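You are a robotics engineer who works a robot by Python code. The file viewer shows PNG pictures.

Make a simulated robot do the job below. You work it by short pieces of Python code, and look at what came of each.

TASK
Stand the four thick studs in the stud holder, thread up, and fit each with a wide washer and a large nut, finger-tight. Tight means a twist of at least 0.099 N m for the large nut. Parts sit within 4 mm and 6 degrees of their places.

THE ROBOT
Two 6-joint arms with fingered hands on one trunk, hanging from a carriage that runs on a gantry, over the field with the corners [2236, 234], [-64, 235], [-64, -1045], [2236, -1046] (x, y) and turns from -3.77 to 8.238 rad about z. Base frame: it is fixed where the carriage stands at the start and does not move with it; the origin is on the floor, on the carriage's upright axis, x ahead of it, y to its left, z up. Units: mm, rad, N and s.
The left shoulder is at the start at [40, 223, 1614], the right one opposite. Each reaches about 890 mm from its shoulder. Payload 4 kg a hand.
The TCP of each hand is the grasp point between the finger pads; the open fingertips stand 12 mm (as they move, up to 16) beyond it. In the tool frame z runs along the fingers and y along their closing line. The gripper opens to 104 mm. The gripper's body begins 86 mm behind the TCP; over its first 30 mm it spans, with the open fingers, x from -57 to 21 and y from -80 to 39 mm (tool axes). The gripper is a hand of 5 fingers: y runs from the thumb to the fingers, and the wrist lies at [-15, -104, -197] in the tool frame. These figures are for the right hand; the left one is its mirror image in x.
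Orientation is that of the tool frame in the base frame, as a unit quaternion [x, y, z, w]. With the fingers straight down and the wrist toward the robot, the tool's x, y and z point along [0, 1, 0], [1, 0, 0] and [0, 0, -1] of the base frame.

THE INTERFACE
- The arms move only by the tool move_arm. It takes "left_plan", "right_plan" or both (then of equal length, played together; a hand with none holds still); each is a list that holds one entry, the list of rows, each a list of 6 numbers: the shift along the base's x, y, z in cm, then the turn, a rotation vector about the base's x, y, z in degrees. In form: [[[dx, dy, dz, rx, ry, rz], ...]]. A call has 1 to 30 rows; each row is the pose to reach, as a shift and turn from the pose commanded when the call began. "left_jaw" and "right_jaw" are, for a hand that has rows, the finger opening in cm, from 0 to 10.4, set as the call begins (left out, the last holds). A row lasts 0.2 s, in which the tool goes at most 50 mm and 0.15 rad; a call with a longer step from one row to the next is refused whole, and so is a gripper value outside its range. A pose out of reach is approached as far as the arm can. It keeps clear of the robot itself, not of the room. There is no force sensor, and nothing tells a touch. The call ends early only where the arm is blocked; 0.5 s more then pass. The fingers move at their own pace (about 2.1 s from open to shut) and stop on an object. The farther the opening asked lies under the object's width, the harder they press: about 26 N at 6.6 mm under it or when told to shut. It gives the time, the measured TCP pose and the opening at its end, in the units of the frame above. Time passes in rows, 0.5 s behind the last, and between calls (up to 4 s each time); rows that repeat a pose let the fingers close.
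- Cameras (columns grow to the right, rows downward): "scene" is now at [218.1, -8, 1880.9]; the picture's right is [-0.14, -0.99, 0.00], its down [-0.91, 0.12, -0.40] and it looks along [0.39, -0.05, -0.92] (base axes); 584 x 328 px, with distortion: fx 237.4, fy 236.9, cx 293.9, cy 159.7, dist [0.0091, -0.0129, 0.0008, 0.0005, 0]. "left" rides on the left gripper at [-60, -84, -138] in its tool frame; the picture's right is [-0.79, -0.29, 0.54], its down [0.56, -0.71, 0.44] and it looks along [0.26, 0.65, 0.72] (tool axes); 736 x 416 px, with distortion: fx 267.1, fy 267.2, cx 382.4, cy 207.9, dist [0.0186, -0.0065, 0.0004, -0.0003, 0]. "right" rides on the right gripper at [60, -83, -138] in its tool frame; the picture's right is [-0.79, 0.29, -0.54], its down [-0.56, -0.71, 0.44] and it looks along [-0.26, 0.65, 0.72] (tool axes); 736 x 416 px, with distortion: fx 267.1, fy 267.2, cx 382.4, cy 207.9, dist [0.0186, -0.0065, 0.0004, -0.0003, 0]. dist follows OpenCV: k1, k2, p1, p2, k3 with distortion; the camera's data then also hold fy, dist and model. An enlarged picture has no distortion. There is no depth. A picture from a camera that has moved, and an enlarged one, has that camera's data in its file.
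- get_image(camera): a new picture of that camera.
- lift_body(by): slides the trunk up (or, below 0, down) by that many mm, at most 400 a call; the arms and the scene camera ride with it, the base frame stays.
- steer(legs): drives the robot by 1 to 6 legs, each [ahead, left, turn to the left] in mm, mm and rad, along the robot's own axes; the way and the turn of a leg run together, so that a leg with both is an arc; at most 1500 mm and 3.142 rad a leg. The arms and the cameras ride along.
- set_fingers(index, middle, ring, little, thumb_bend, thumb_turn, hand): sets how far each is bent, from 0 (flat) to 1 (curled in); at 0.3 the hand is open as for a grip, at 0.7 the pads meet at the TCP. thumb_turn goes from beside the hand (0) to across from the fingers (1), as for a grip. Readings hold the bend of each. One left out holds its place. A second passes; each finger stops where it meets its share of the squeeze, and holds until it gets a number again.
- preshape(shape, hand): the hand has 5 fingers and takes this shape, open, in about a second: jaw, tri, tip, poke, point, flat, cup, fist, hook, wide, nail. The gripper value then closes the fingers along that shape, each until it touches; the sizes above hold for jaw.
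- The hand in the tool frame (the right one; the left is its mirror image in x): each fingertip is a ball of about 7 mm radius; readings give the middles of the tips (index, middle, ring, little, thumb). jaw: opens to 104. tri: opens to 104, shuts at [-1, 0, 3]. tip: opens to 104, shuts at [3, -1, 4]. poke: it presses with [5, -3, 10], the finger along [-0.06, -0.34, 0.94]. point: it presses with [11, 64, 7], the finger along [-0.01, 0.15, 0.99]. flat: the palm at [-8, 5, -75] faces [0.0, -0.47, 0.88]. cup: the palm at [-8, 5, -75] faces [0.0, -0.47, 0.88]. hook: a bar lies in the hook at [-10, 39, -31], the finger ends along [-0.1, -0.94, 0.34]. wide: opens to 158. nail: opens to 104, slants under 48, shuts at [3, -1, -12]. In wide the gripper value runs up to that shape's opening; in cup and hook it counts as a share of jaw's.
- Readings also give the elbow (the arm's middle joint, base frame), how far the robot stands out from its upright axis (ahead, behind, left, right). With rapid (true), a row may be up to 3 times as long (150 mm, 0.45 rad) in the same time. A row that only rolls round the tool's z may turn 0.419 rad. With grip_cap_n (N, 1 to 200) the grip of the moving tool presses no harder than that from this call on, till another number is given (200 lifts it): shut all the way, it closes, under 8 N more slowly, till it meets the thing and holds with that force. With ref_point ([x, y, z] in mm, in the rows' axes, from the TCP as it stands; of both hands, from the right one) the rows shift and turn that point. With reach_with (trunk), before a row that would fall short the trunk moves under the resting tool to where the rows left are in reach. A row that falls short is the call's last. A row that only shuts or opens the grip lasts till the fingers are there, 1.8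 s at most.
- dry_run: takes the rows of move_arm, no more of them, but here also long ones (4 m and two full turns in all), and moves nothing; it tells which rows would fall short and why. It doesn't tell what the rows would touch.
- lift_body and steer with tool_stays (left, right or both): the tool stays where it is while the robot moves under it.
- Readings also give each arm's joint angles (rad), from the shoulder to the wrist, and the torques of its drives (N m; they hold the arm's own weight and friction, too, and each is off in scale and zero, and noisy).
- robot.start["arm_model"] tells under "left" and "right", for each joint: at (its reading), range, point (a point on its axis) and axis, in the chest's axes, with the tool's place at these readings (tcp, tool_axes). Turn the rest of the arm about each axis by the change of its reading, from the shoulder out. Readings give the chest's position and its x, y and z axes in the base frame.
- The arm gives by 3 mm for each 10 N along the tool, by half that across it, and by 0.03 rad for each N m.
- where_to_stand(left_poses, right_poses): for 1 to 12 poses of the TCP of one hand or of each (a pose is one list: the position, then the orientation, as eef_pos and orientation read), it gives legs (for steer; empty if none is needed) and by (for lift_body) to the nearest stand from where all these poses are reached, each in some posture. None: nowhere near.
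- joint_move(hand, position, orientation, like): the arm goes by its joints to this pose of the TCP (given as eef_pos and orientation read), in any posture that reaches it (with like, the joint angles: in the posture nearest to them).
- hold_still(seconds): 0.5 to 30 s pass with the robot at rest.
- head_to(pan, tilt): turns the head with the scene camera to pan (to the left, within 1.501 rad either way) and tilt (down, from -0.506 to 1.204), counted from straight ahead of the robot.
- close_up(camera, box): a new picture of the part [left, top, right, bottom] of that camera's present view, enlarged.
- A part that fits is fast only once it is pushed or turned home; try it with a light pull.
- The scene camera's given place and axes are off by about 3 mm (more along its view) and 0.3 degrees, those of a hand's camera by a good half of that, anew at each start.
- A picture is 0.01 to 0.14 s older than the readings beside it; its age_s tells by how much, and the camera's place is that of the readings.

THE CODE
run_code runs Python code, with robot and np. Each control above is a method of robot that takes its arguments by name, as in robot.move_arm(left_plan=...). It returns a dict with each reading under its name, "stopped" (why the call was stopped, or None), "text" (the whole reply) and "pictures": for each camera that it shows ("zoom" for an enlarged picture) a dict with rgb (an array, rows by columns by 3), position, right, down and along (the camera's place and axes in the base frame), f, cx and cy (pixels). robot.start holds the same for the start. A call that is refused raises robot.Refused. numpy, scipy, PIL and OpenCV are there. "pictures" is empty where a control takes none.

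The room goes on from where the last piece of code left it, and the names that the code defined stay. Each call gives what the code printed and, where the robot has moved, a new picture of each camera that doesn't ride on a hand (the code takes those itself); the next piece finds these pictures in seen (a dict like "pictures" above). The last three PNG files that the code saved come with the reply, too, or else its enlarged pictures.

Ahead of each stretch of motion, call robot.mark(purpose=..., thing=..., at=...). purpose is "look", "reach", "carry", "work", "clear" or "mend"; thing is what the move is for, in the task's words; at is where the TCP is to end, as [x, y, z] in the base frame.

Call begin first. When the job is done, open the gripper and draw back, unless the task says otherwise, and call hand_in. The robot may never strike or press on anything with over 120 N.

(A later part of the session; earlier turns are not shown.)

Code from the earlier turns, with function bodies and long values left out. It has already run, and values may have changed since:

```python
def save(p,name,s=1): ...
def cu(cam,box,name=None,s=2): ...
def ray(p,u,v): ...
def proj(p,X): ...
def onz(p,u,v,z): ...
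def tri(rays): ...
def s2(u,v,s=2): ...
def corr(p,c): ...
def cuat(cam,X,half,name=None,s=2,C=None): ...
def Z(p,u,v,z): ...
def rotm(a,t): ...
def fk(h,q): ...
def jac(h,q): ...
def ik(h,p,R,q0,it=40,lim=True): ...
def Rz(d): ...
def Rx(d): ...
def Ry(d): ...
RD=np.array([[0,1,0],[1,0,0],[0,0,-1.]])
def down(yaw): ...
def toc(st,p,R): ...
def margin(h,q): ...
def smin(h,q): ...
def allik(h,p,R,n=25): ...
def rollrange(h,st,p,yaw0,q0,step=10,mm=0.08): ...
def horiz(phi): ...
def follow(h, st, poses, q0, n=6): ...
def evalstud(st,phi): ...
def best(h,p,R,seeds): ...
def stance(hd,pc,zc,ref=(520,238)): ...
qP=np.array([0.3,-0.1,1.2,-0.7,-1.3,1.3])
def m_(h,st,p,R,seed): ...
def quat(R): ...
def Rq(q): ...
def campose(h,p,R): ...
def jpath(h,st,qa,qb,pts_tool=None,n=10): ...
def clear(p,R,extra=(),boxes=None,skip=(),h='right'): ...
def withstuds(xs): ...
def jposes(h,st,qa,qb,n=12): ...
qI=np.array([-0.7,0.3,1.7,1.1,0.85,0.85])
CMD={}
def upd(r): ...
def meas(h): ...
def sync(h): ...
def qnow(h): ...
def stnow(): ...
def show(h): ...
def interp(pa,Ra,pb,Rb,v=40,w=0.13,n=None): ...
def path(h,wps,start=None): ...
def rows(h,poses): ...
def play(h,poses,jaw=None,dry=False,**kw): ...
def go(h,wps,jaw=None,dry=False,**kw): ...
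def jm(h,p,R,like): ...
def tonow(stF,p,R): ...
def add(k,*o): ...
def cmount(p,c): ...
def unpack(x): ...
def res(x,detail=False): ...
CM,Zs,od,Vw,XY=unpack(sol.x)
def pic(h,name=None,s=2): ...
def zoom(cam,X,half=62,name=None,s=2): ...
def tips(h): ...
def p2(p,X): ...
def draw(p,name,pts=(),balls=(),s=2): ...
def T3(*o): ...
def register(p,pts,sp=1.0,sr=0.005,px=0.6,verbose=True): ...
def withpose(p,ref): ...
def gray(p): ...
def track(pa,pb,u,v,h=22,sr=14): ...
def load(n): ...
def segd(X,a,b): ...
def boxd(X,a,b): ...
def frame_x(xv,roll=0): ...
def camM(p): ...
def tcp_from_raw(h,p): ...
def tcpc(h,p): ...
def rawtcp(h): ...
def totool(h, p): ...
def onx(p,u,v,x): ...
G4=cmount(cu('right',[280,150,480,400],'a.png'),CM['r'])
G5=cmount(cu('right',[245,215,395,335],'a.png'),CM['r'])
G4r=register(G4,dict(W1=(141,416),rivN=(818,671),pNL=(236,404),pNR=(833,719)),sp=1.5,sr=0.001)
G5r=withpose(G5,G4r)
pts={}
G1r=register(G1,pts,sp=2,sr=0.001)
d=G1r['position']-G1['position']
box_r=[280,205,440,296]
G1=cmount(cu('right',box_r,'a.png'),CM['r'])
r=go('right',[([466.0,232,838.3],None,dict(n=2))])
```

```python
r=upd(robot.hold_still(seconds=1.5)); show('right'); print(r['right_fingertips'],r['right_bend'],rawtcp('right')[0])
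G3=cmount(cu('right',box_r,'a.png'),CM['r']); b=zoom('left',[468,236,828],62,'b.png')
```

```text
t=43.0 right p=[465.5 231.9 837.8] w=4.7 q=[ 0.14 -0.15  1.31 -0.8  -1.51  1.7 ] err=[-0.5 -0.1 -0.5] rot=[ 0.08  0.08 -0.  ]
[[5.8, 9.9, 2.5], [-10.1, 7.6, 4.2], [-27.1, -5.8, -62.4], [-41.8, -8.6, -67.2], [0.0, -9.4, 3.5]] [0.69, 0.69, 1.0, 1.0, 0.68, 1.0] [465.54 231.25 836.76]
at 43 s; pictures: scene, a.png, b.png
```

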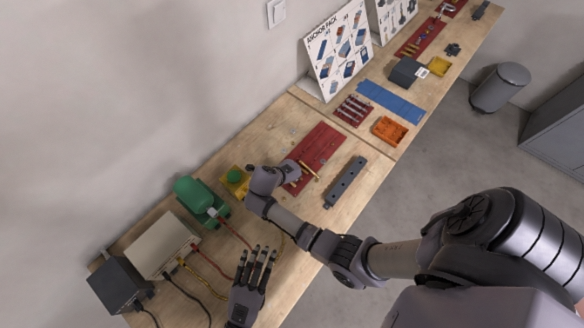

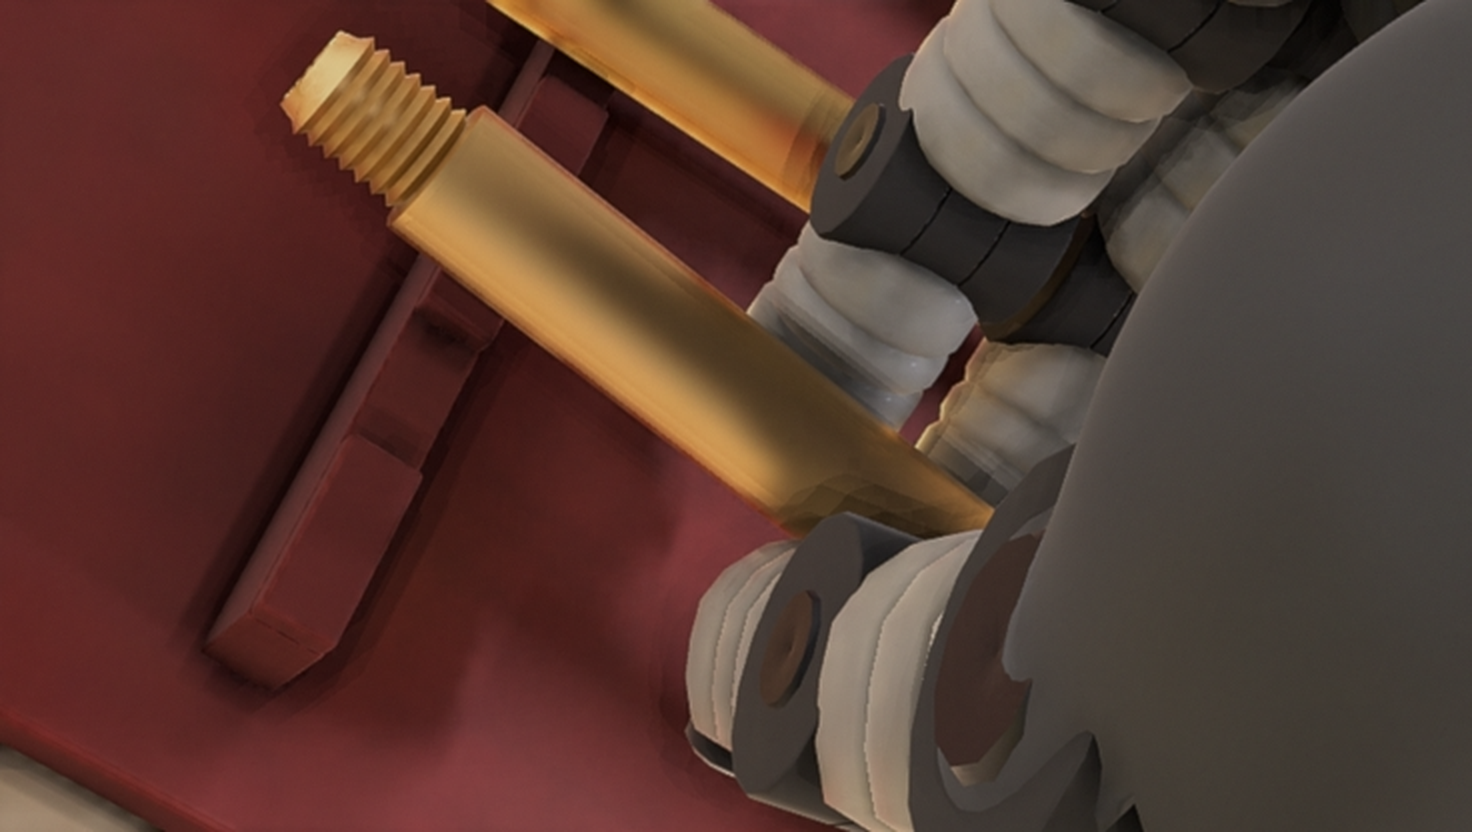

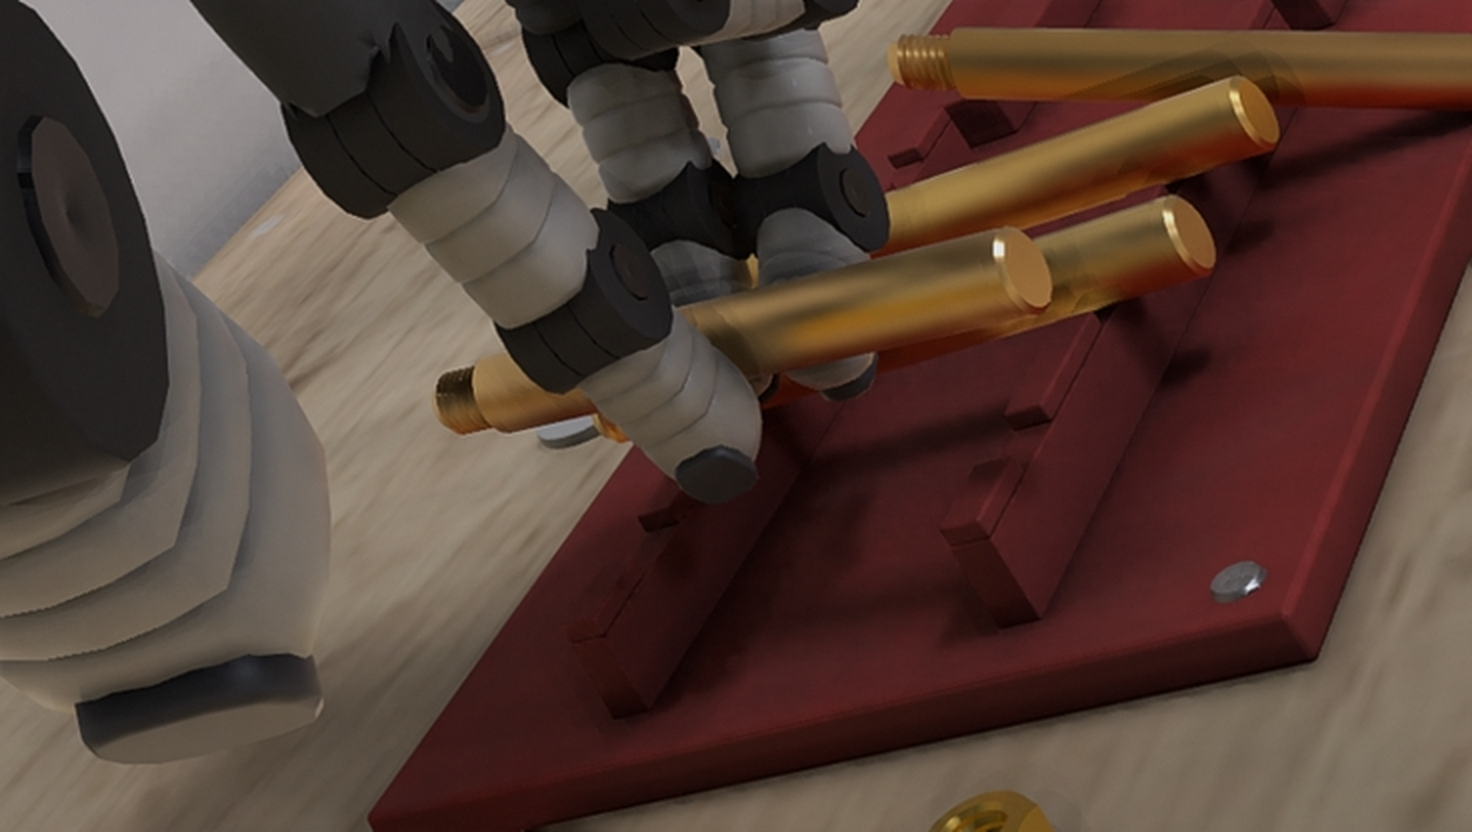

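```python
robot.mark(purpose='carry',thing='thick stud',at=[703,52.8,864])
r=go('right',[([470,220,872],Rx(32)@RD,dict(n=6))]); print(r['right_fingertips'],r['right_bend'],rawtcp('right')[0])
G4=cmount(cu('right',box_r,'a.png'),CM['r']); b=zoom('left',[470,220,868],62,'b.png')
```

```text
t=44.6 right p=[468.5 221.  870.8] w=4.6 q=[-0.2  -0.17  1.63 -0.95 -1.04  2.04] err=[-1.5  1.  -1.2] rot=[-0.23  0.08  0.02]
[[5.8, 9.9, 2.5], [-10.1, 7.6, 4.2], [-27.1, -5.8, -62.4], [-41.8, -8.6, -67.2], [0.0, -9.4, 3.5]] [0.69, 0.69, 1.0, 1.0, 0.68, 1.0] [468.77 220.32 871.79]
at 45 s; pictures: scene, a.png, b.png
```

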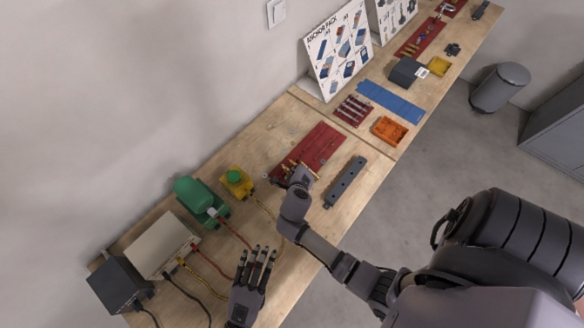

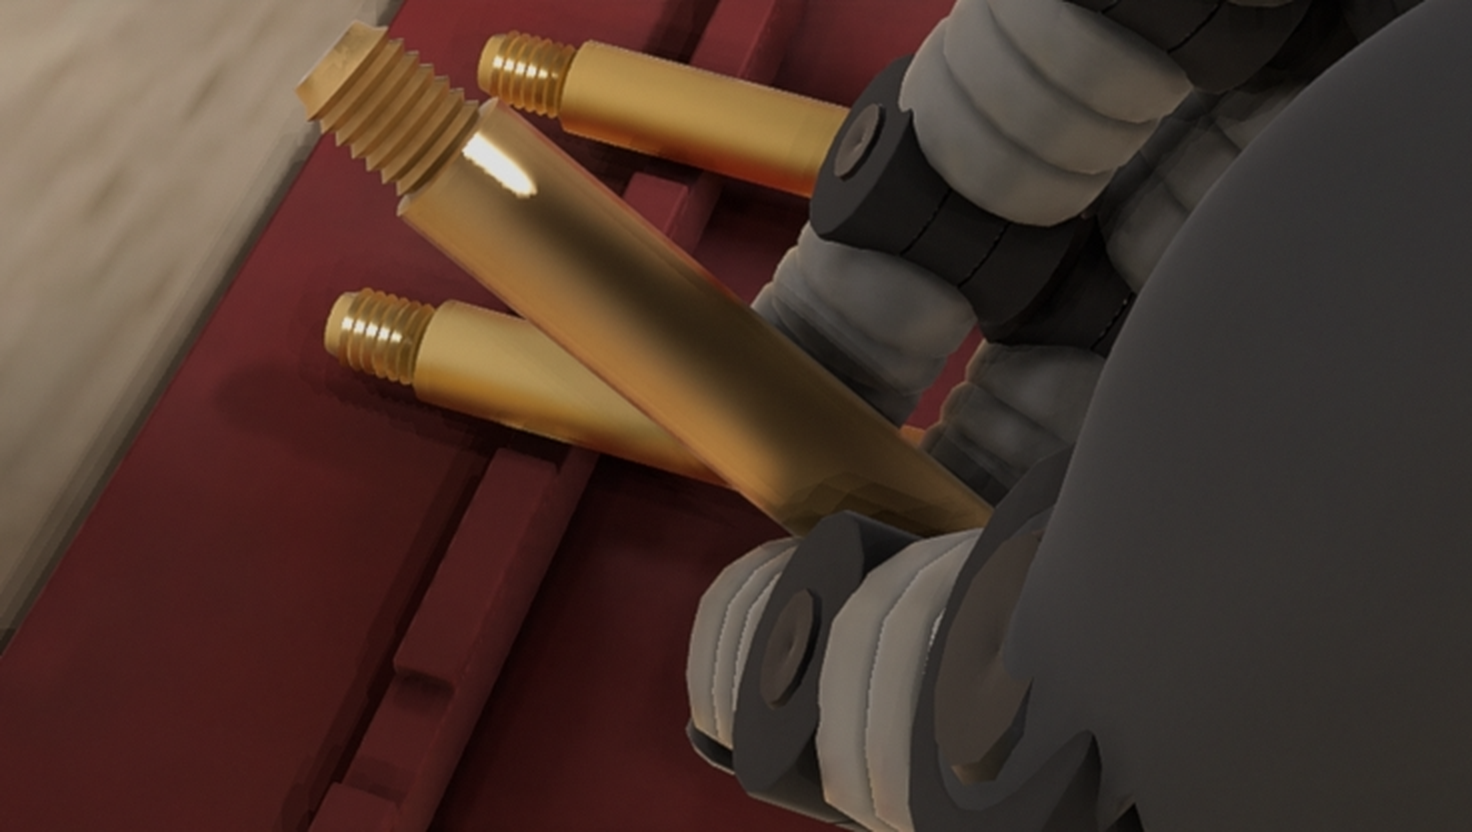

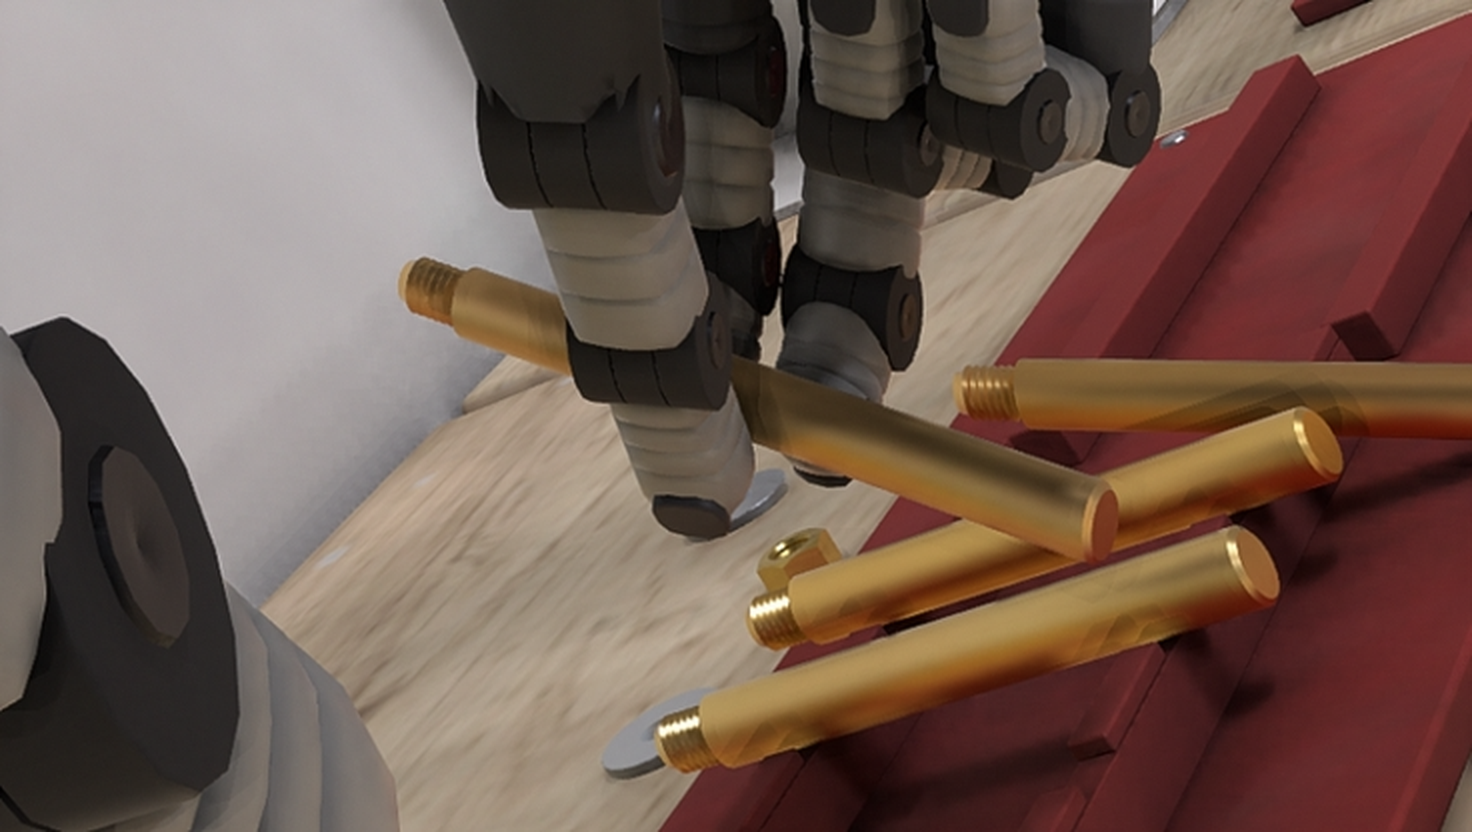

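```python
Sg=zoom('scene',[470,220,868],49,'c.png')
br=register(b,dict(S3b=(1318,445),N3=(794,549)),sp=1.5,sr=0.001)
g=G4
tip,e=T3((g,326,56),(br,406,281)); print(tip,e)
# plane of the axis from the right picture
def plane(p,a,b_):
    o,d1=ray(p,*s2(*a)); o,d2=ray(p,*s2(*b_)); n=np.cross(d1,d2); return o,n/np.linalg.norm(n)
def hitplane(p,uv,pl):
    o,d=ray(p,*s2(*uv)); return o+d*np.dot(pl[0]-o,pl[1])/np.dot(d,pl[1])
def midplane(p,e1,e2):
    o,n1=plane(p,*e1); o,n2=plane(p,*e2)
    if n1@n2<0: n2=-n2
    n=n1+n2; return o,n/np.linalg.norm(n)
pl=midplane(g,((496,99),(994,508)),((398,211),(788,531)))
bot=hitplane(br,(1100,517),pl); tip2=hitplane(br,(406,281),pl); print(bot,tip2,np.linalg.norm(bot-tip2))
pt,Rt=rawtcp('right'); print('tool',Rt.T@(bot-pt),Rt.T@(tip2-pt))
```

```text
reg [-1.01 -2.45  1.01 -0.05  0.03  0.06] res px [ 0.5 -1.1 -0.7  1.3]
[475.93 260.51 899.  ] [0.1556818181966696, 0.15568181819675364]
[462.84 175.21 844.9 ] [475.53 260.   899.1 ] 101.42822036918022
tool [-52.51  -5.93  -1.04] [48.12  6.75 -2.19]
at 45 s; pictures: c.png
```

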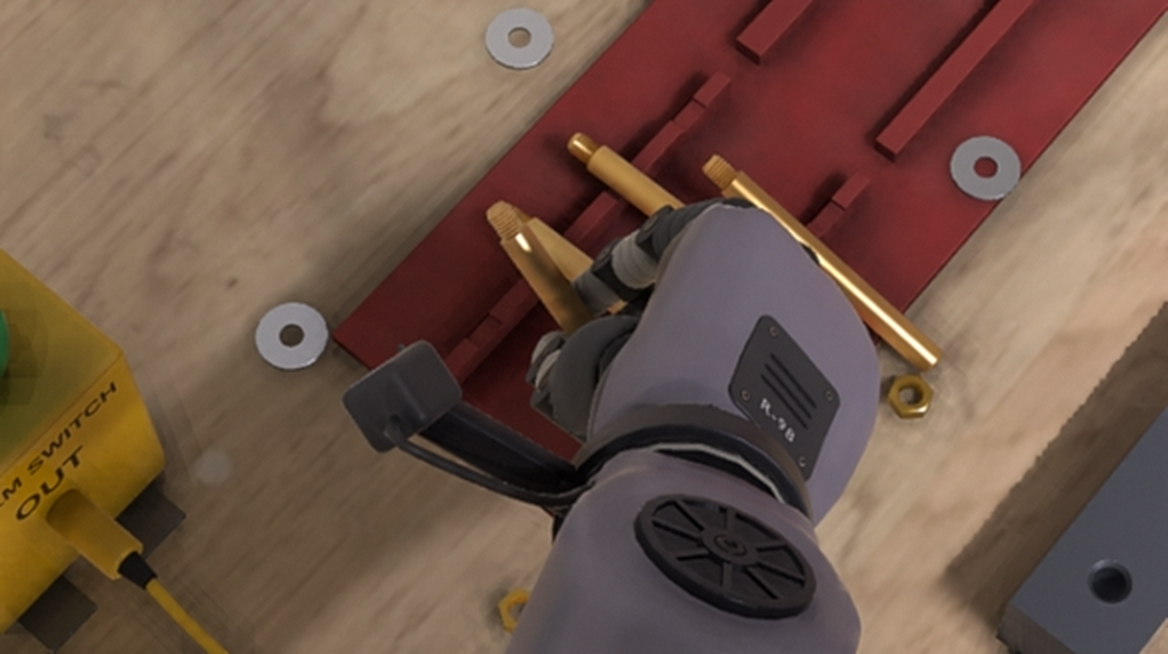

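```python
ST=stnow()
def align(R,d_t,target=(0,0,1)):
    a=R@(np.array(d_t)/np.linalg.norm(d_t)); t=np.array(target,float); ax=np.cross(a,t); s=np.linalg.norm(ax)
    return R if s<1e-9 else rotm(ax/s,np.arctan2(s,a@t))@R
bt=np.array([-52,-5.9,-1.0]); dt=np.array([100.6,12.7,-1.1])
Rins=align(horiz(0),dt); pins=np.array([703,52.8,834.5+28])-Rins@bt
_,qb=m_('right',ST,pins,Rins,qI); print(pins,qb)
for via,ang in(([560,160,935],52),([560,160,945],50),([600,150,940],50)):
    m,qa=m_('right',ST,via,Rx(ang)@RD,qP); ps=jposes('right',ST,qa,qb); print(via,m,qa,min(clear(a,b_,[(bt+[5,0,0],5)]) for a,b_ in ps),min(a[2] for a,b_ in ps))
r=go('right',[([560,160,940],Rx(50)@RD,dict(n=6))]); print(r['right_fingertips'],r['right_bend'],rawtcp('right')[0])
G5=cmount(cu('right',box_r,'a.png'),CM['r'])
```

```text
[702.34  54.37 914.82] [-0.69  0.48  1.57  1.32  0.97  0.85]
[560, 160, 935] 0.47873778789597043 [-0.53  0.15  1.88 -0.94 -0.82  2.52] (20.1, 'holder', (np.float64(-40.0), np.float64(20.0), np.float64(-100.0))) 872.7287876941192
[560, 160, 945] 0.5452447104665045 [-0.52  0.14  1.94 -0.87 -0.88  2.42] (23.4, 'holder', (np.float64(-48.0), np.float64(28.0), np.float64(-60.0))) 880.6920344537739
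[600, 150, 940] 0.45354393863549625 [-0.58  0.31  1.91 -0.8  -0.88  2.55] (21.8, 'holder', (np.float64(-48.0), np.float64(28.0), np.float64(-60.0))) 873.8219170310484
t=46.5 right p=[559.6 159.3 940.2] w=4.8 q=[-0.52  0.14  1.92 -0.89 -0.86  2.44] err=[-0.4 -0.7  0.2] rot=[ 0.12 -0.25 -0.03]
[[6.6, 6.7, 2.9], [-10.5, 5.1, 3.1], [-26.5, -5.4, -61.6], [-42.5, -7.7, -68.5], [0.7, -5.2, 0.3]] [0.7, 0.7, 1.0, 1.0, 0.74, 1.0] [558.78 159.74 941.17]
at 47 s; pictures: scene, a.png
```

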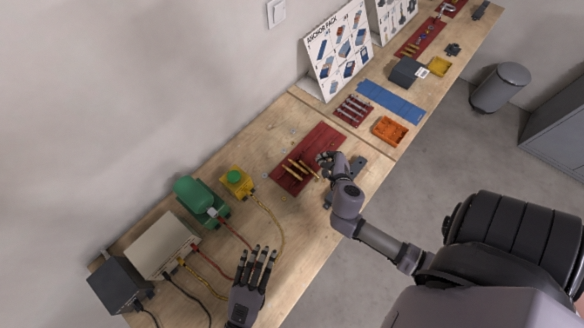

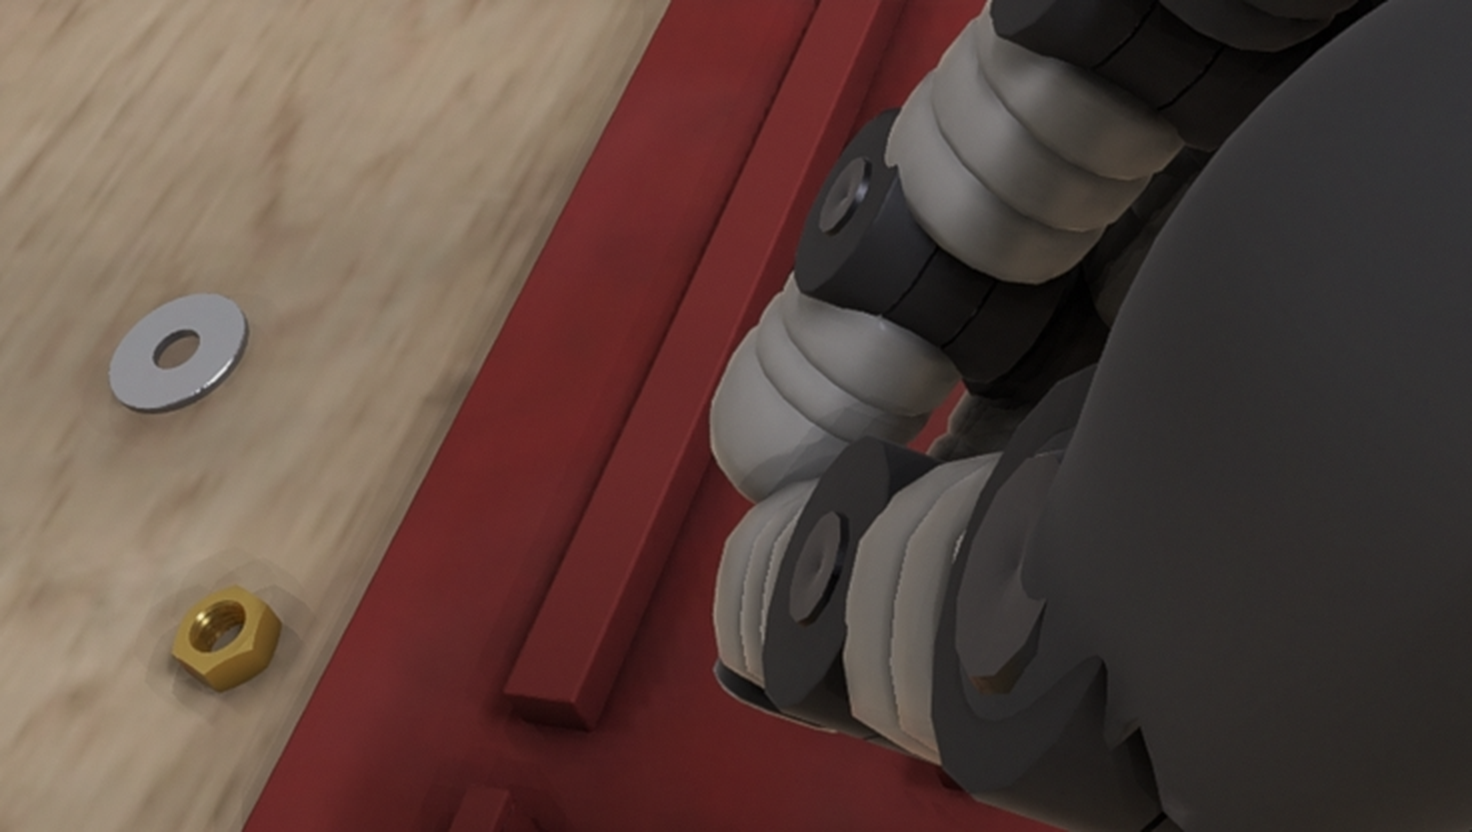

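```python
Sa=zoom('scene',[520,130,815],75,'a.png'); Lb2=pic('left','b.png'); Rf=pic('right','c.png')
```

```text
at 47 s; pictures: a.png, b.png, c.png
```

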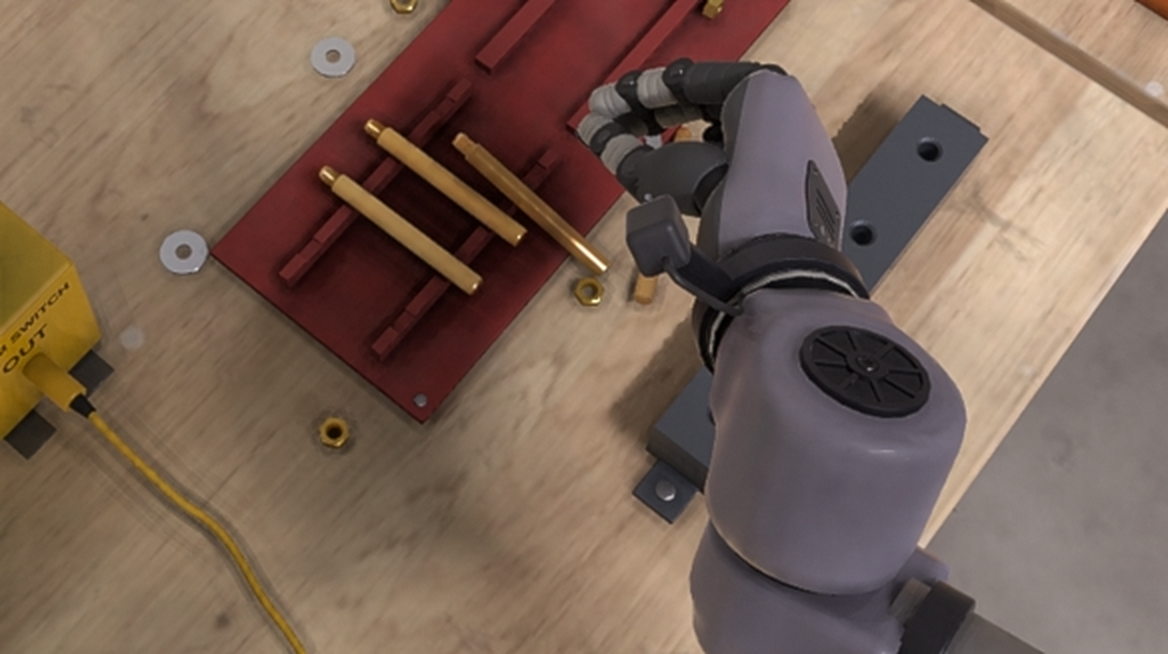

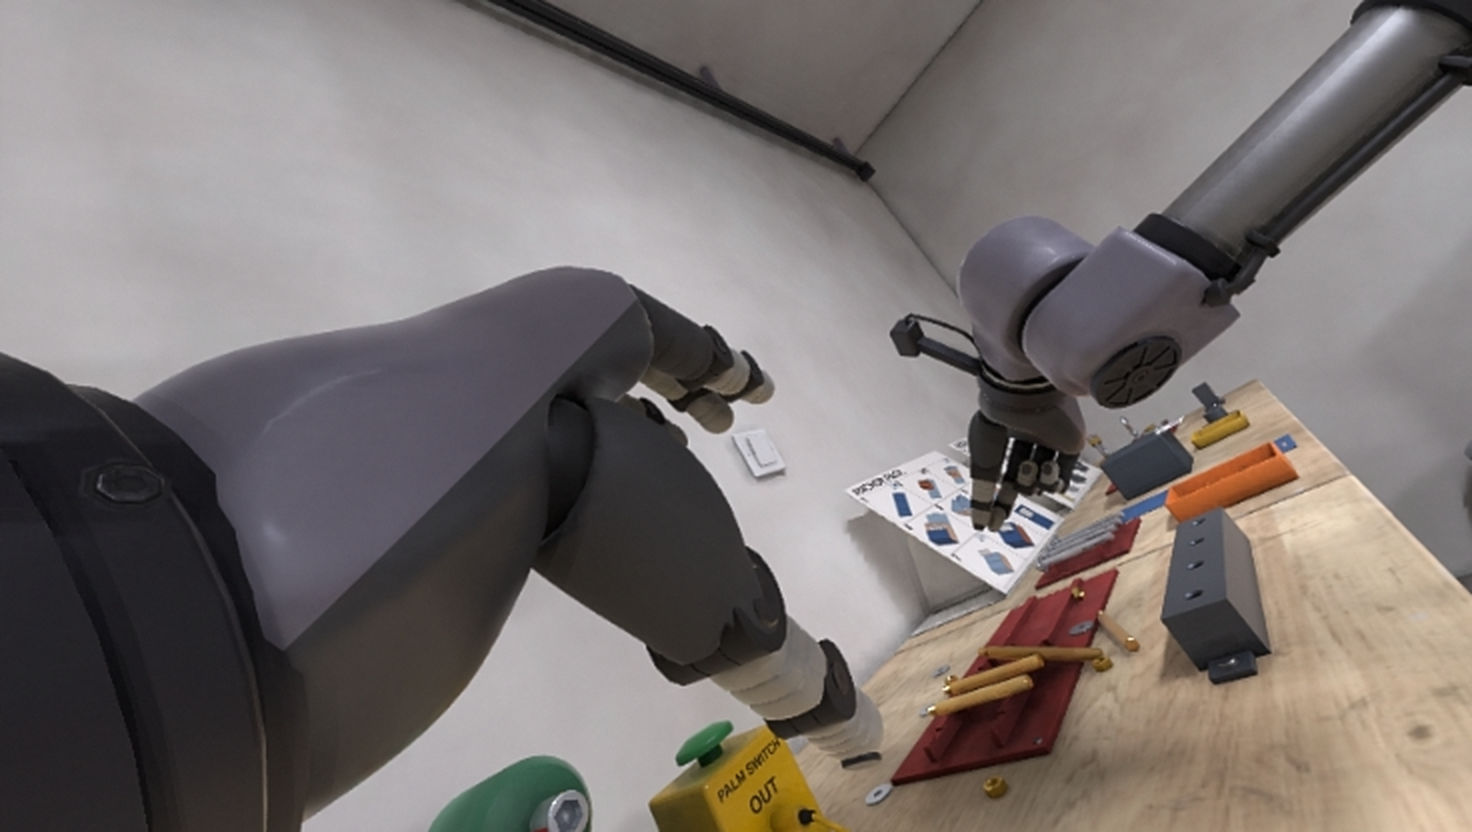

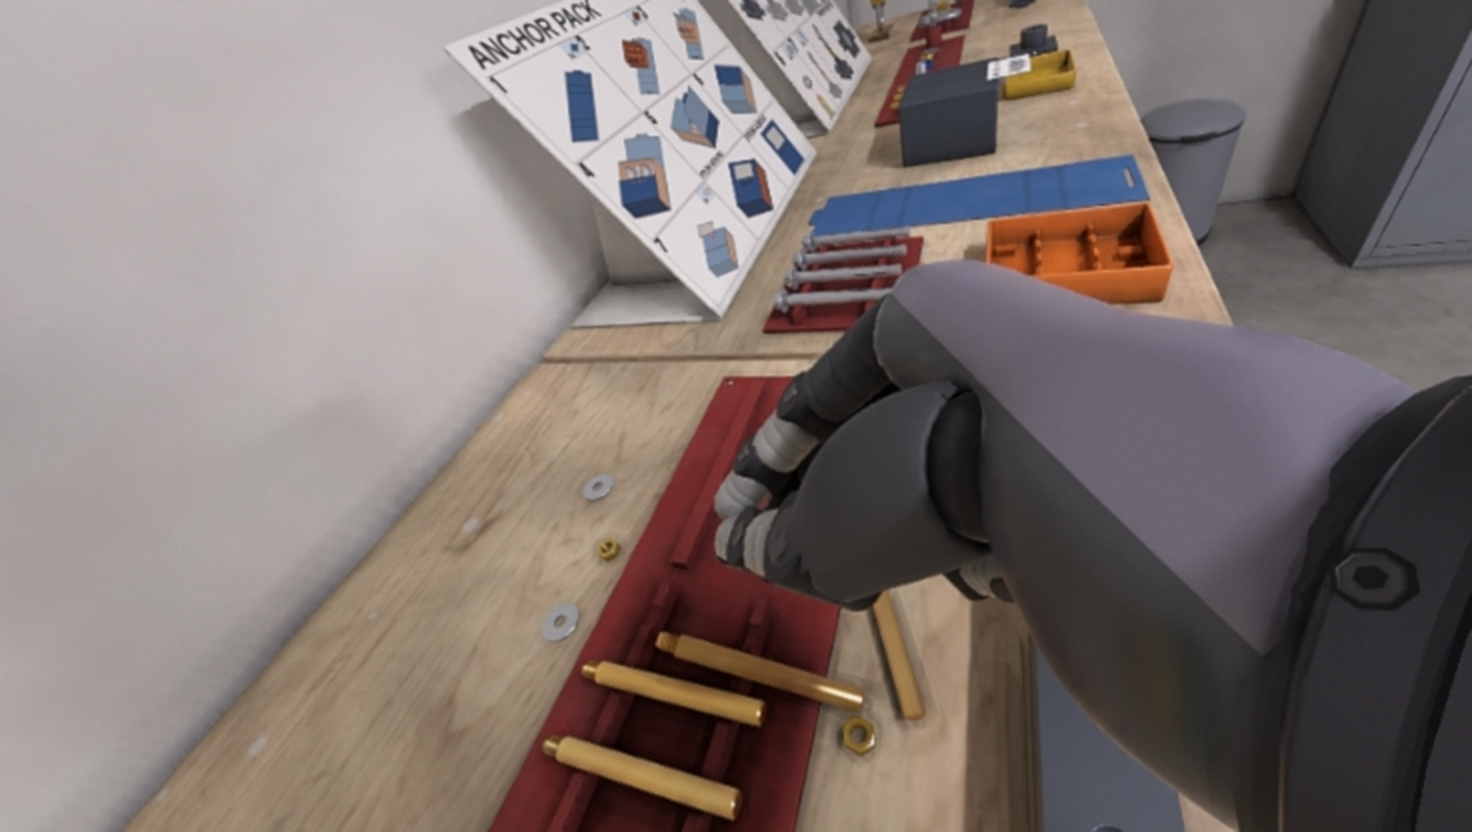

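```python
La2=zoom('left',[600,135,803],62,'a.png'); Ra2=zoom('right',[590,135,803],70,'b.png')
qN=np.array([0,0.2,1.5,0,-1.0,0])
def pron(phi): return Rz(phi)@Rx(90)@down(180)   # tool x down, tool z heading 90+phi
for nm,pp,yaw in(('bench',[600,137,796],111),('rack',[503,231,815],180),('rack',[538,231,815],180)):
    m,q=m_('right',ST,pp,down(yaw),qN); print(nm,round(m,2),q,[x.round(2).tolist() for x in allik('right',*toc(ST,pp,down(yaw)),n=12)])
for hx in (522,703):
    for phi in (-50,-30,-10):
        print(hx,phi,[[x.round(2).tolist() for x in allik('right',*toc(ST,[hx,52,z],pron(phi)),n=14)] for z in (860,925)])
```

```text
bench 0.53 [-0.39  0.64  1.66  0.91 -0.65 -0.46] [[-0.35, 0.72, 1.26, -1.61, 0.54, 2.03], [-0.39, 0.64, 1.66, 0.91, -0.65, -0.46]]
rack 0.42 [ 0.27  0.38  1.21  1.01 -1.58 -1.7 ] [[0.32, 0.49, 0.79, -2.04, 1.46, 1.08], [0.27, 0.38, 1.21, 1.01, -1.58, -1.7]]
rack 0.42 [ 0.31  0.44  1.11  1.05 -1.58 -1.77] [[0.31, 0.44, 1.11, 1.05, -1.58, -1.77], [0.37, 0.53, 0.67, -2.02, 1.47, 0.99]]
522 -50 [[[-0.68, -0.02, 1.57, 0.36, 0.72, -1.87], [-0.67, 0.26, 1.38, -2.6, -0.87, 1.42]], [[-0.82, -0.02, 1.89, 0.46, 0.55, -1.99], [-0.8, 0.31, 1.65, -2.44, -0.77, 1.27]]]
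522 -30 [[[-0.7, 0.15, 1.43, -0.0, 0.85, -1.45]], [[-0.85, 0.56, 1.64, -2.69, -0.79, 1.62], [-0.85, 0.2, 1.75, 0.08, 0.68, -1.5]]]
522 -10 [[[-0.65, 0.32, 1.24, -0.27, 1.08, -1.18]], [[-0.83, 0.41, 1.58, -0.16, 0.91, -1.19]]]
703 -50 [[[-0.62, 0.6, 1.1, -2.46, -0.98, 1.72], [-0.65, 0.41, 1.38, 0.67, 0.82, -1.7]], [[-0.85, 0.58, 1.75, 1.04, 0.78, -1.98], [-0.81, 0.74, 1.38, -2.2, -0.94, 1.55]]]
703 -30 [[[-0.58, 0.49, 1.05, 0.19, 1.09, -1.25], [-0.56, 0.71, 0.93, -2.84, -1.16, 2.06]], [[-0.81, 0.87, 1.23, -2.55, -1.08, 1.92], [-0.83, 0.64, 1.46, 0.47, 0.93, -1.42]]]
703 -10 [[[-0.32, 0.56, 0.49, -0.22, 1.58, -1.03]], [[-0.68, 0.7, 1.08, 0.04, 1.29, -1.06]]]
at 47 s; pictures: a.png, b.png
```

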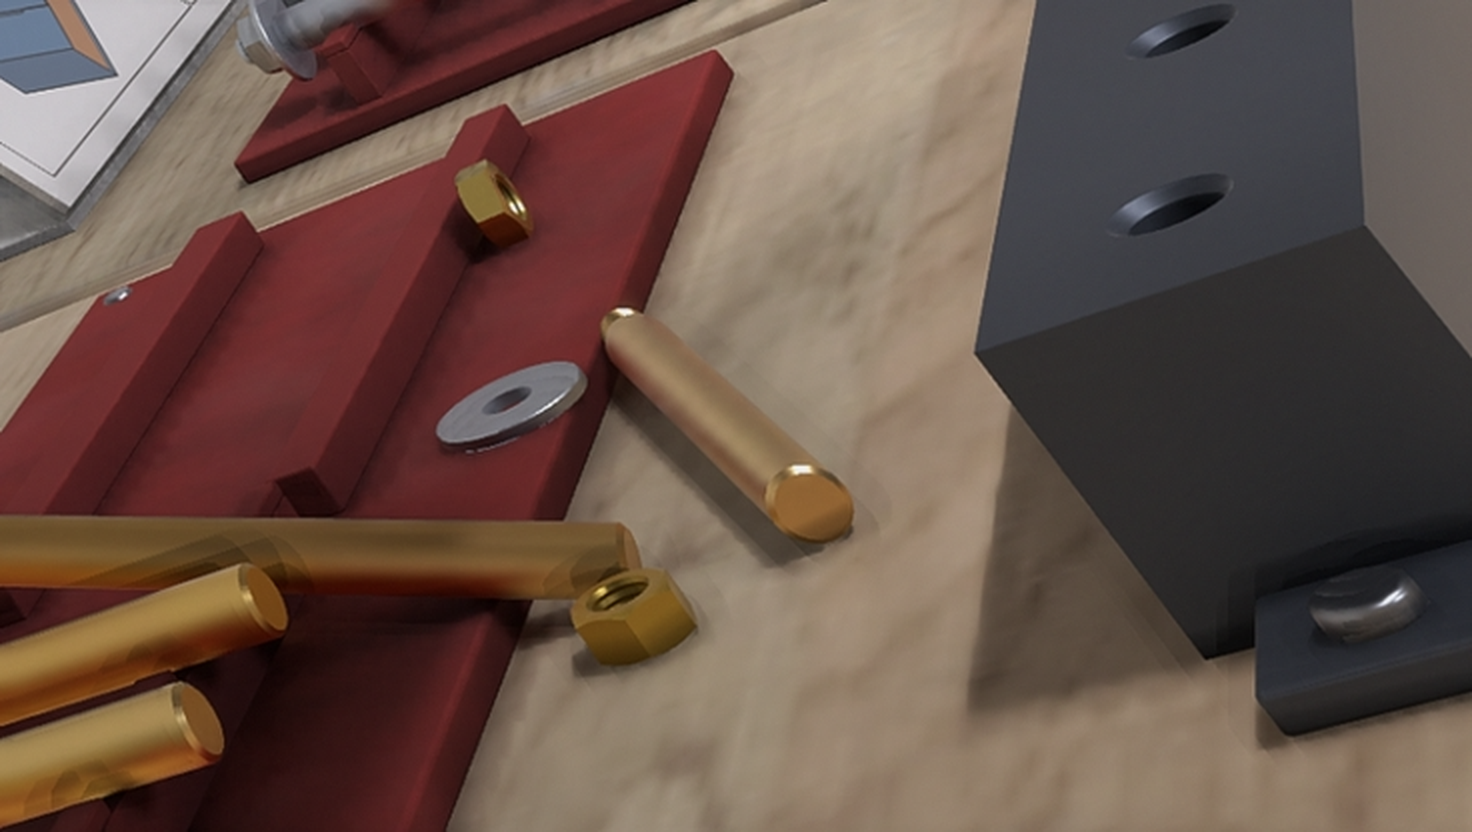

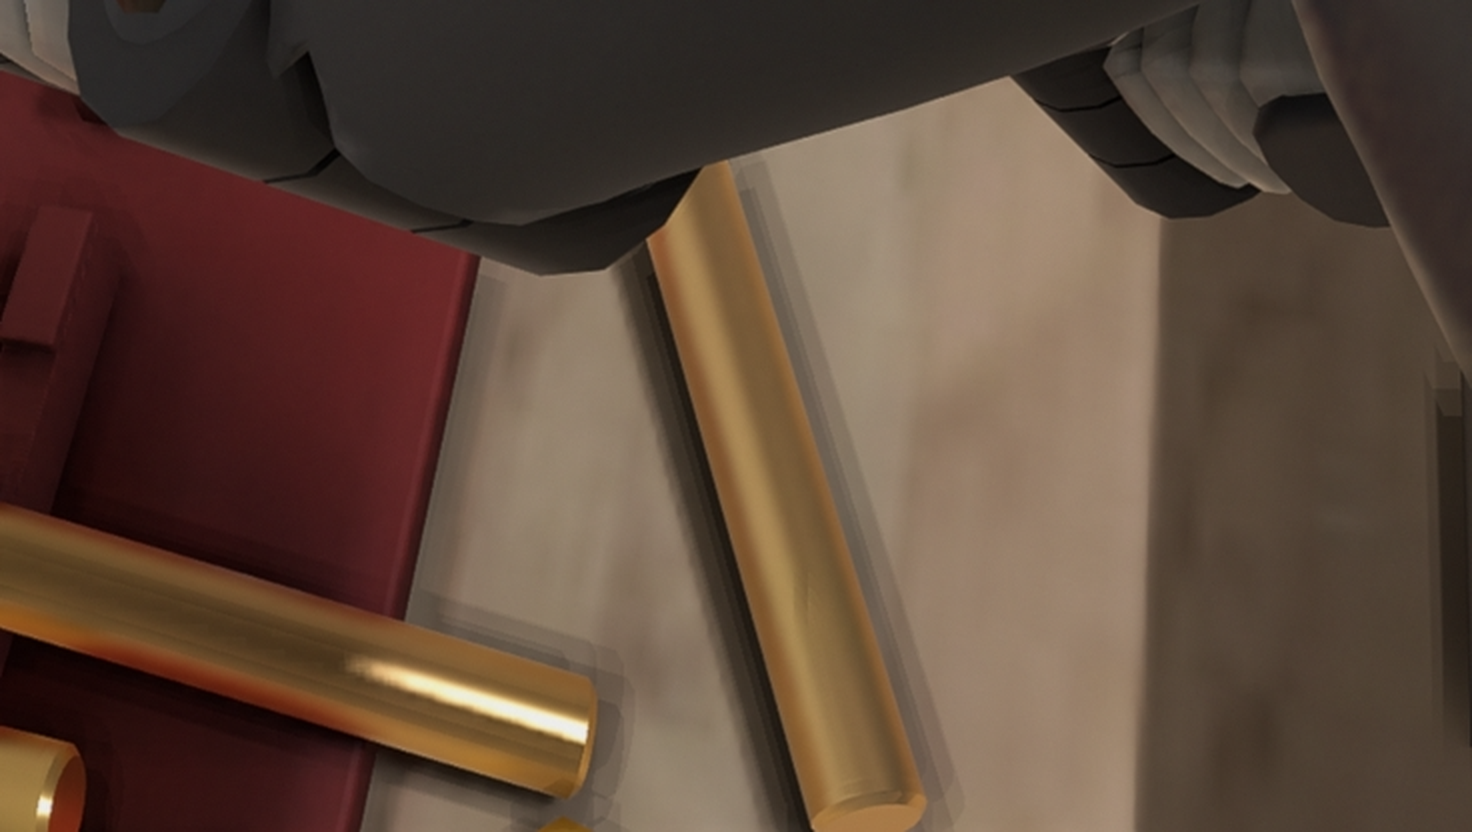

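```python
La2r=register(La2,dict(cNL=(976,351),cNR=(1365,225),cNLb=(1207,658),W4=(511,401),H1=(1170,205),H2=(1180,31),rivF=(118,296),S3b=(263,600),N2=(621,592)),sp=2,sr=0.002)
Sar=register(Sa,dict(W1=(183,251),W2=(333,57),rivN=(420,400),N1=(334,431),N2=(590,291),H4=(929,149),H3=(862,233)),sp=2)
Ra2r=withpose(Ra2,register(Rf,dict(W2=(560,622),W3=(598,487),N2=(859,735),N3=(608,547)),sp=2,sr=0.001))
B1,e=T3((La2r,812,506),(Ra2r,868,815),(Sar,644,301)); print(B1,e)
pl=midplane(Ra2r,((727,160),(925,795)),((647,240),(812,815)))
X=hitplane(La2r,(618,330),pl); print('tip',X,np.linalg.norm(X-B1),Z(Sar,684,131,803),Z(La2r,618,330,803), Z(Ra2r,700,225,803))
dS=Z(Ra2r,696,222,803)-Z(Ra2r,866,800,803); dS/=np.linalg.norm(dS); hdS=np.degrees(np.arctan2(dS[1],dS[0])); print(hdS,B1+48*dS)
def trace(h,st,poses,q0,every=2):
    q=q0.copy(); mm=9; ss=9; mx=0
    for i,(p,R) in enumerate(poses):
        qn,ok=ik(h,*toc(st,p,R),q,it=25); mx=max(mx,np.abs(qn-q).max()); q=qn; mm=min(mm,margin(h,q)); ss=min(ss,smin(h,q))
        if every and (i%every==0 or not ok): print('  ',i,p.round(),q,ok)
        if not ok: return -1,0,mx,q
    return round(mm,2),round(ss,3),round(mx,2),q
p0=np.array([600,137,860.]); _,q0=m_('right',ST,p0,down(111),qN)
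for hx in (703,):
  for phi in (-50,-60):
    for yv,tv in((None,None),(60,10),(40,30),(20,45)):
        wps=[] if yv is None else [([640,110,915],down(yv)@Ry(-tv))]
        ps=path('right',wps+[([hx,52,925],pron(phi))],start=(p0,down(111)))
        print(hx,phi,yv,tv,len(ps),trace('right',ST,ps,q0,0))
print((down(0)@Ry(-90)).round(1),pron(-90).round(1))
```

```text
reg [ 0.14 -0.84  0.41  0.04  0.1   0.03] res px [ 0.4  0.4 -0.2 -0.5  0.5 -0.4 -1.1  0.5 -0.6  0.   0.2  0.1  0.5 -0.1 -0.1 -2.2  0.3  2.1]
reg [ 0.71  0.24 -0.87  0.01 -0.1   0.06] res px [ 0.2  0.4 -0.1 -0.   0.  -0.2  0.1  0.1 -0.2 -0.6 -0.2  0.2  0.1  0.2]
reg [ 0.61 -0.02 -2.45 -0.02  0.    0.03] res px [ 0.4  0.3  0.1  0.1  0.2 -0.7 -0.7  0.8]
[557.36 119.03 803.35] [0.11578565636775877, 0.651180611701152, 0.7650983585164153]
tip [658.55 164.19 801.03] 110.82766633518371 [648.05 159.45 803.  ] [651.94 161.73 803.  ] [607.59 141.13 803.  ]
23.608615161648853 [601.35 138.25 803.35]
703 -50 None None 13 (0.28, np.float64(0.058), np.float64(0.54), array([-0.81,  0.74,  1.38, -2.2 , -0.94,  1.55]))
703 -50 60 10 21 (0.33, np.float64(0.247), np.float64(0.26), array([-0.81,  0.74,  1.38, -2.2 , -0.94,  1.55]))
703 -50 40 30 26 (0.34, np.float64(0.305), np.float64(0.23), array([-0.81,  0.74,  1.38, -2.2 , -0.94,  1.55]))
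703 -50 20 45 30 (0.14, np.float64(0.316), np.float64(0.23), array([-0.81,  0.74,  1.38, -2.2 , -0.94,  1.55]))
703 -60 None None 13 (0.32, np.float64(0.101), np.float64(0.38), array([-0.78,  0.64,  1.42, -2.03, -0.92,  1.35]))
703 -60 60 10 21 (0.37, np.float64(0.252), np.float64(0.26), array([-0.78,  0.64,  1.42, -2.03, -0.92,  1.35]))
703 -60 40 30 25 (0.37, np.float64(0.305), np.float64(0.23), array([-0.78,  0.64,  1.42, -2.03, -0.92,  1.35]))
703 -60 20 45 29 (0.14, np.float64(0.316), np.float64(0.23), array([-0.78,  0.64,  1.42, -2.03, -0.92,  1.35]))
[[ 0.  1.  0.]
 [ 0.  0. -1.]
 [-1.  0. -0.]] [[-0. -0.  1.]
 [ 0.  1.  0.]
 [-1.  0. -0.]]
at 47 s; pictures: none, as the robot has not moved
```

```python
MID=np.array([4,-2.5,0.])
c1=B1+49*dS; Rp=down(hdS+90-7); pp=np.r_[(c1-Rp@MID)[:2],815]
ps=path('right',[([590,150,915],down(45)@Ry(8)),(pp+[0,0,35],Rp),(pp,None,dict(n=2))])
print(len(ps),trace('right',ST,ps,qnow('right'),0),min(clear(p,R) for p,R in ps[:-2]),pp)
play('right',ps,dry=True)
robot.mark(purpose='mend',thing='thick stud',at=[*pp[:2],795])
r=upd(robot.preshape(shape='nail',hand='right'))
r=play('right',ps,jaw=20); print(r['right_fingertips'],rawtcp('right')[0])
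a=zoom('right',c1,90,'a.png'); b=zoom('left',c1+[0,0,10],62,'b.png'); c=zoom('scene',c1,49,'c.png')
```

```text
20 (0.46, np.float64(0.275), np.float64(0.21), array([-0.42,  0.67,  1.72,  0.81, -0.64, -0.28])) (23.1, 'rack', (np.float64(8.0), np.float64(18.0), np.float64(3.0))) [605.38 142.19 815.  ]
every row is in reach
right fingertips at the last pose, as now bent (base frame): [[597.0, 147.0, 810.0], [614.0, 149.0, 810.0], [632.0, 144.0, 872.0], [648.0, 146.0, 878.0], [606.0, 138.0, 811.0]]
t=53.1 right p=[606.4 143.2 813.6] w=19.8 q=[-0.41  0.67  1.71  0.83 -0.63 -0.29] err=[ 1.02  1.01 -1.4 ] rot=[-0.05  0.34  0.07]
[[7.4, 15.9, -11.9], [-9.7, -3.9, -47.1], [-25.7, -7.0, -56.3], [-41.9, -9.9, -61.8], [0.2, -18.1, -13.7]] [605.57 140.34 814.59]
at 53 s; pictures: scene, a.png, b.png, c.png
```

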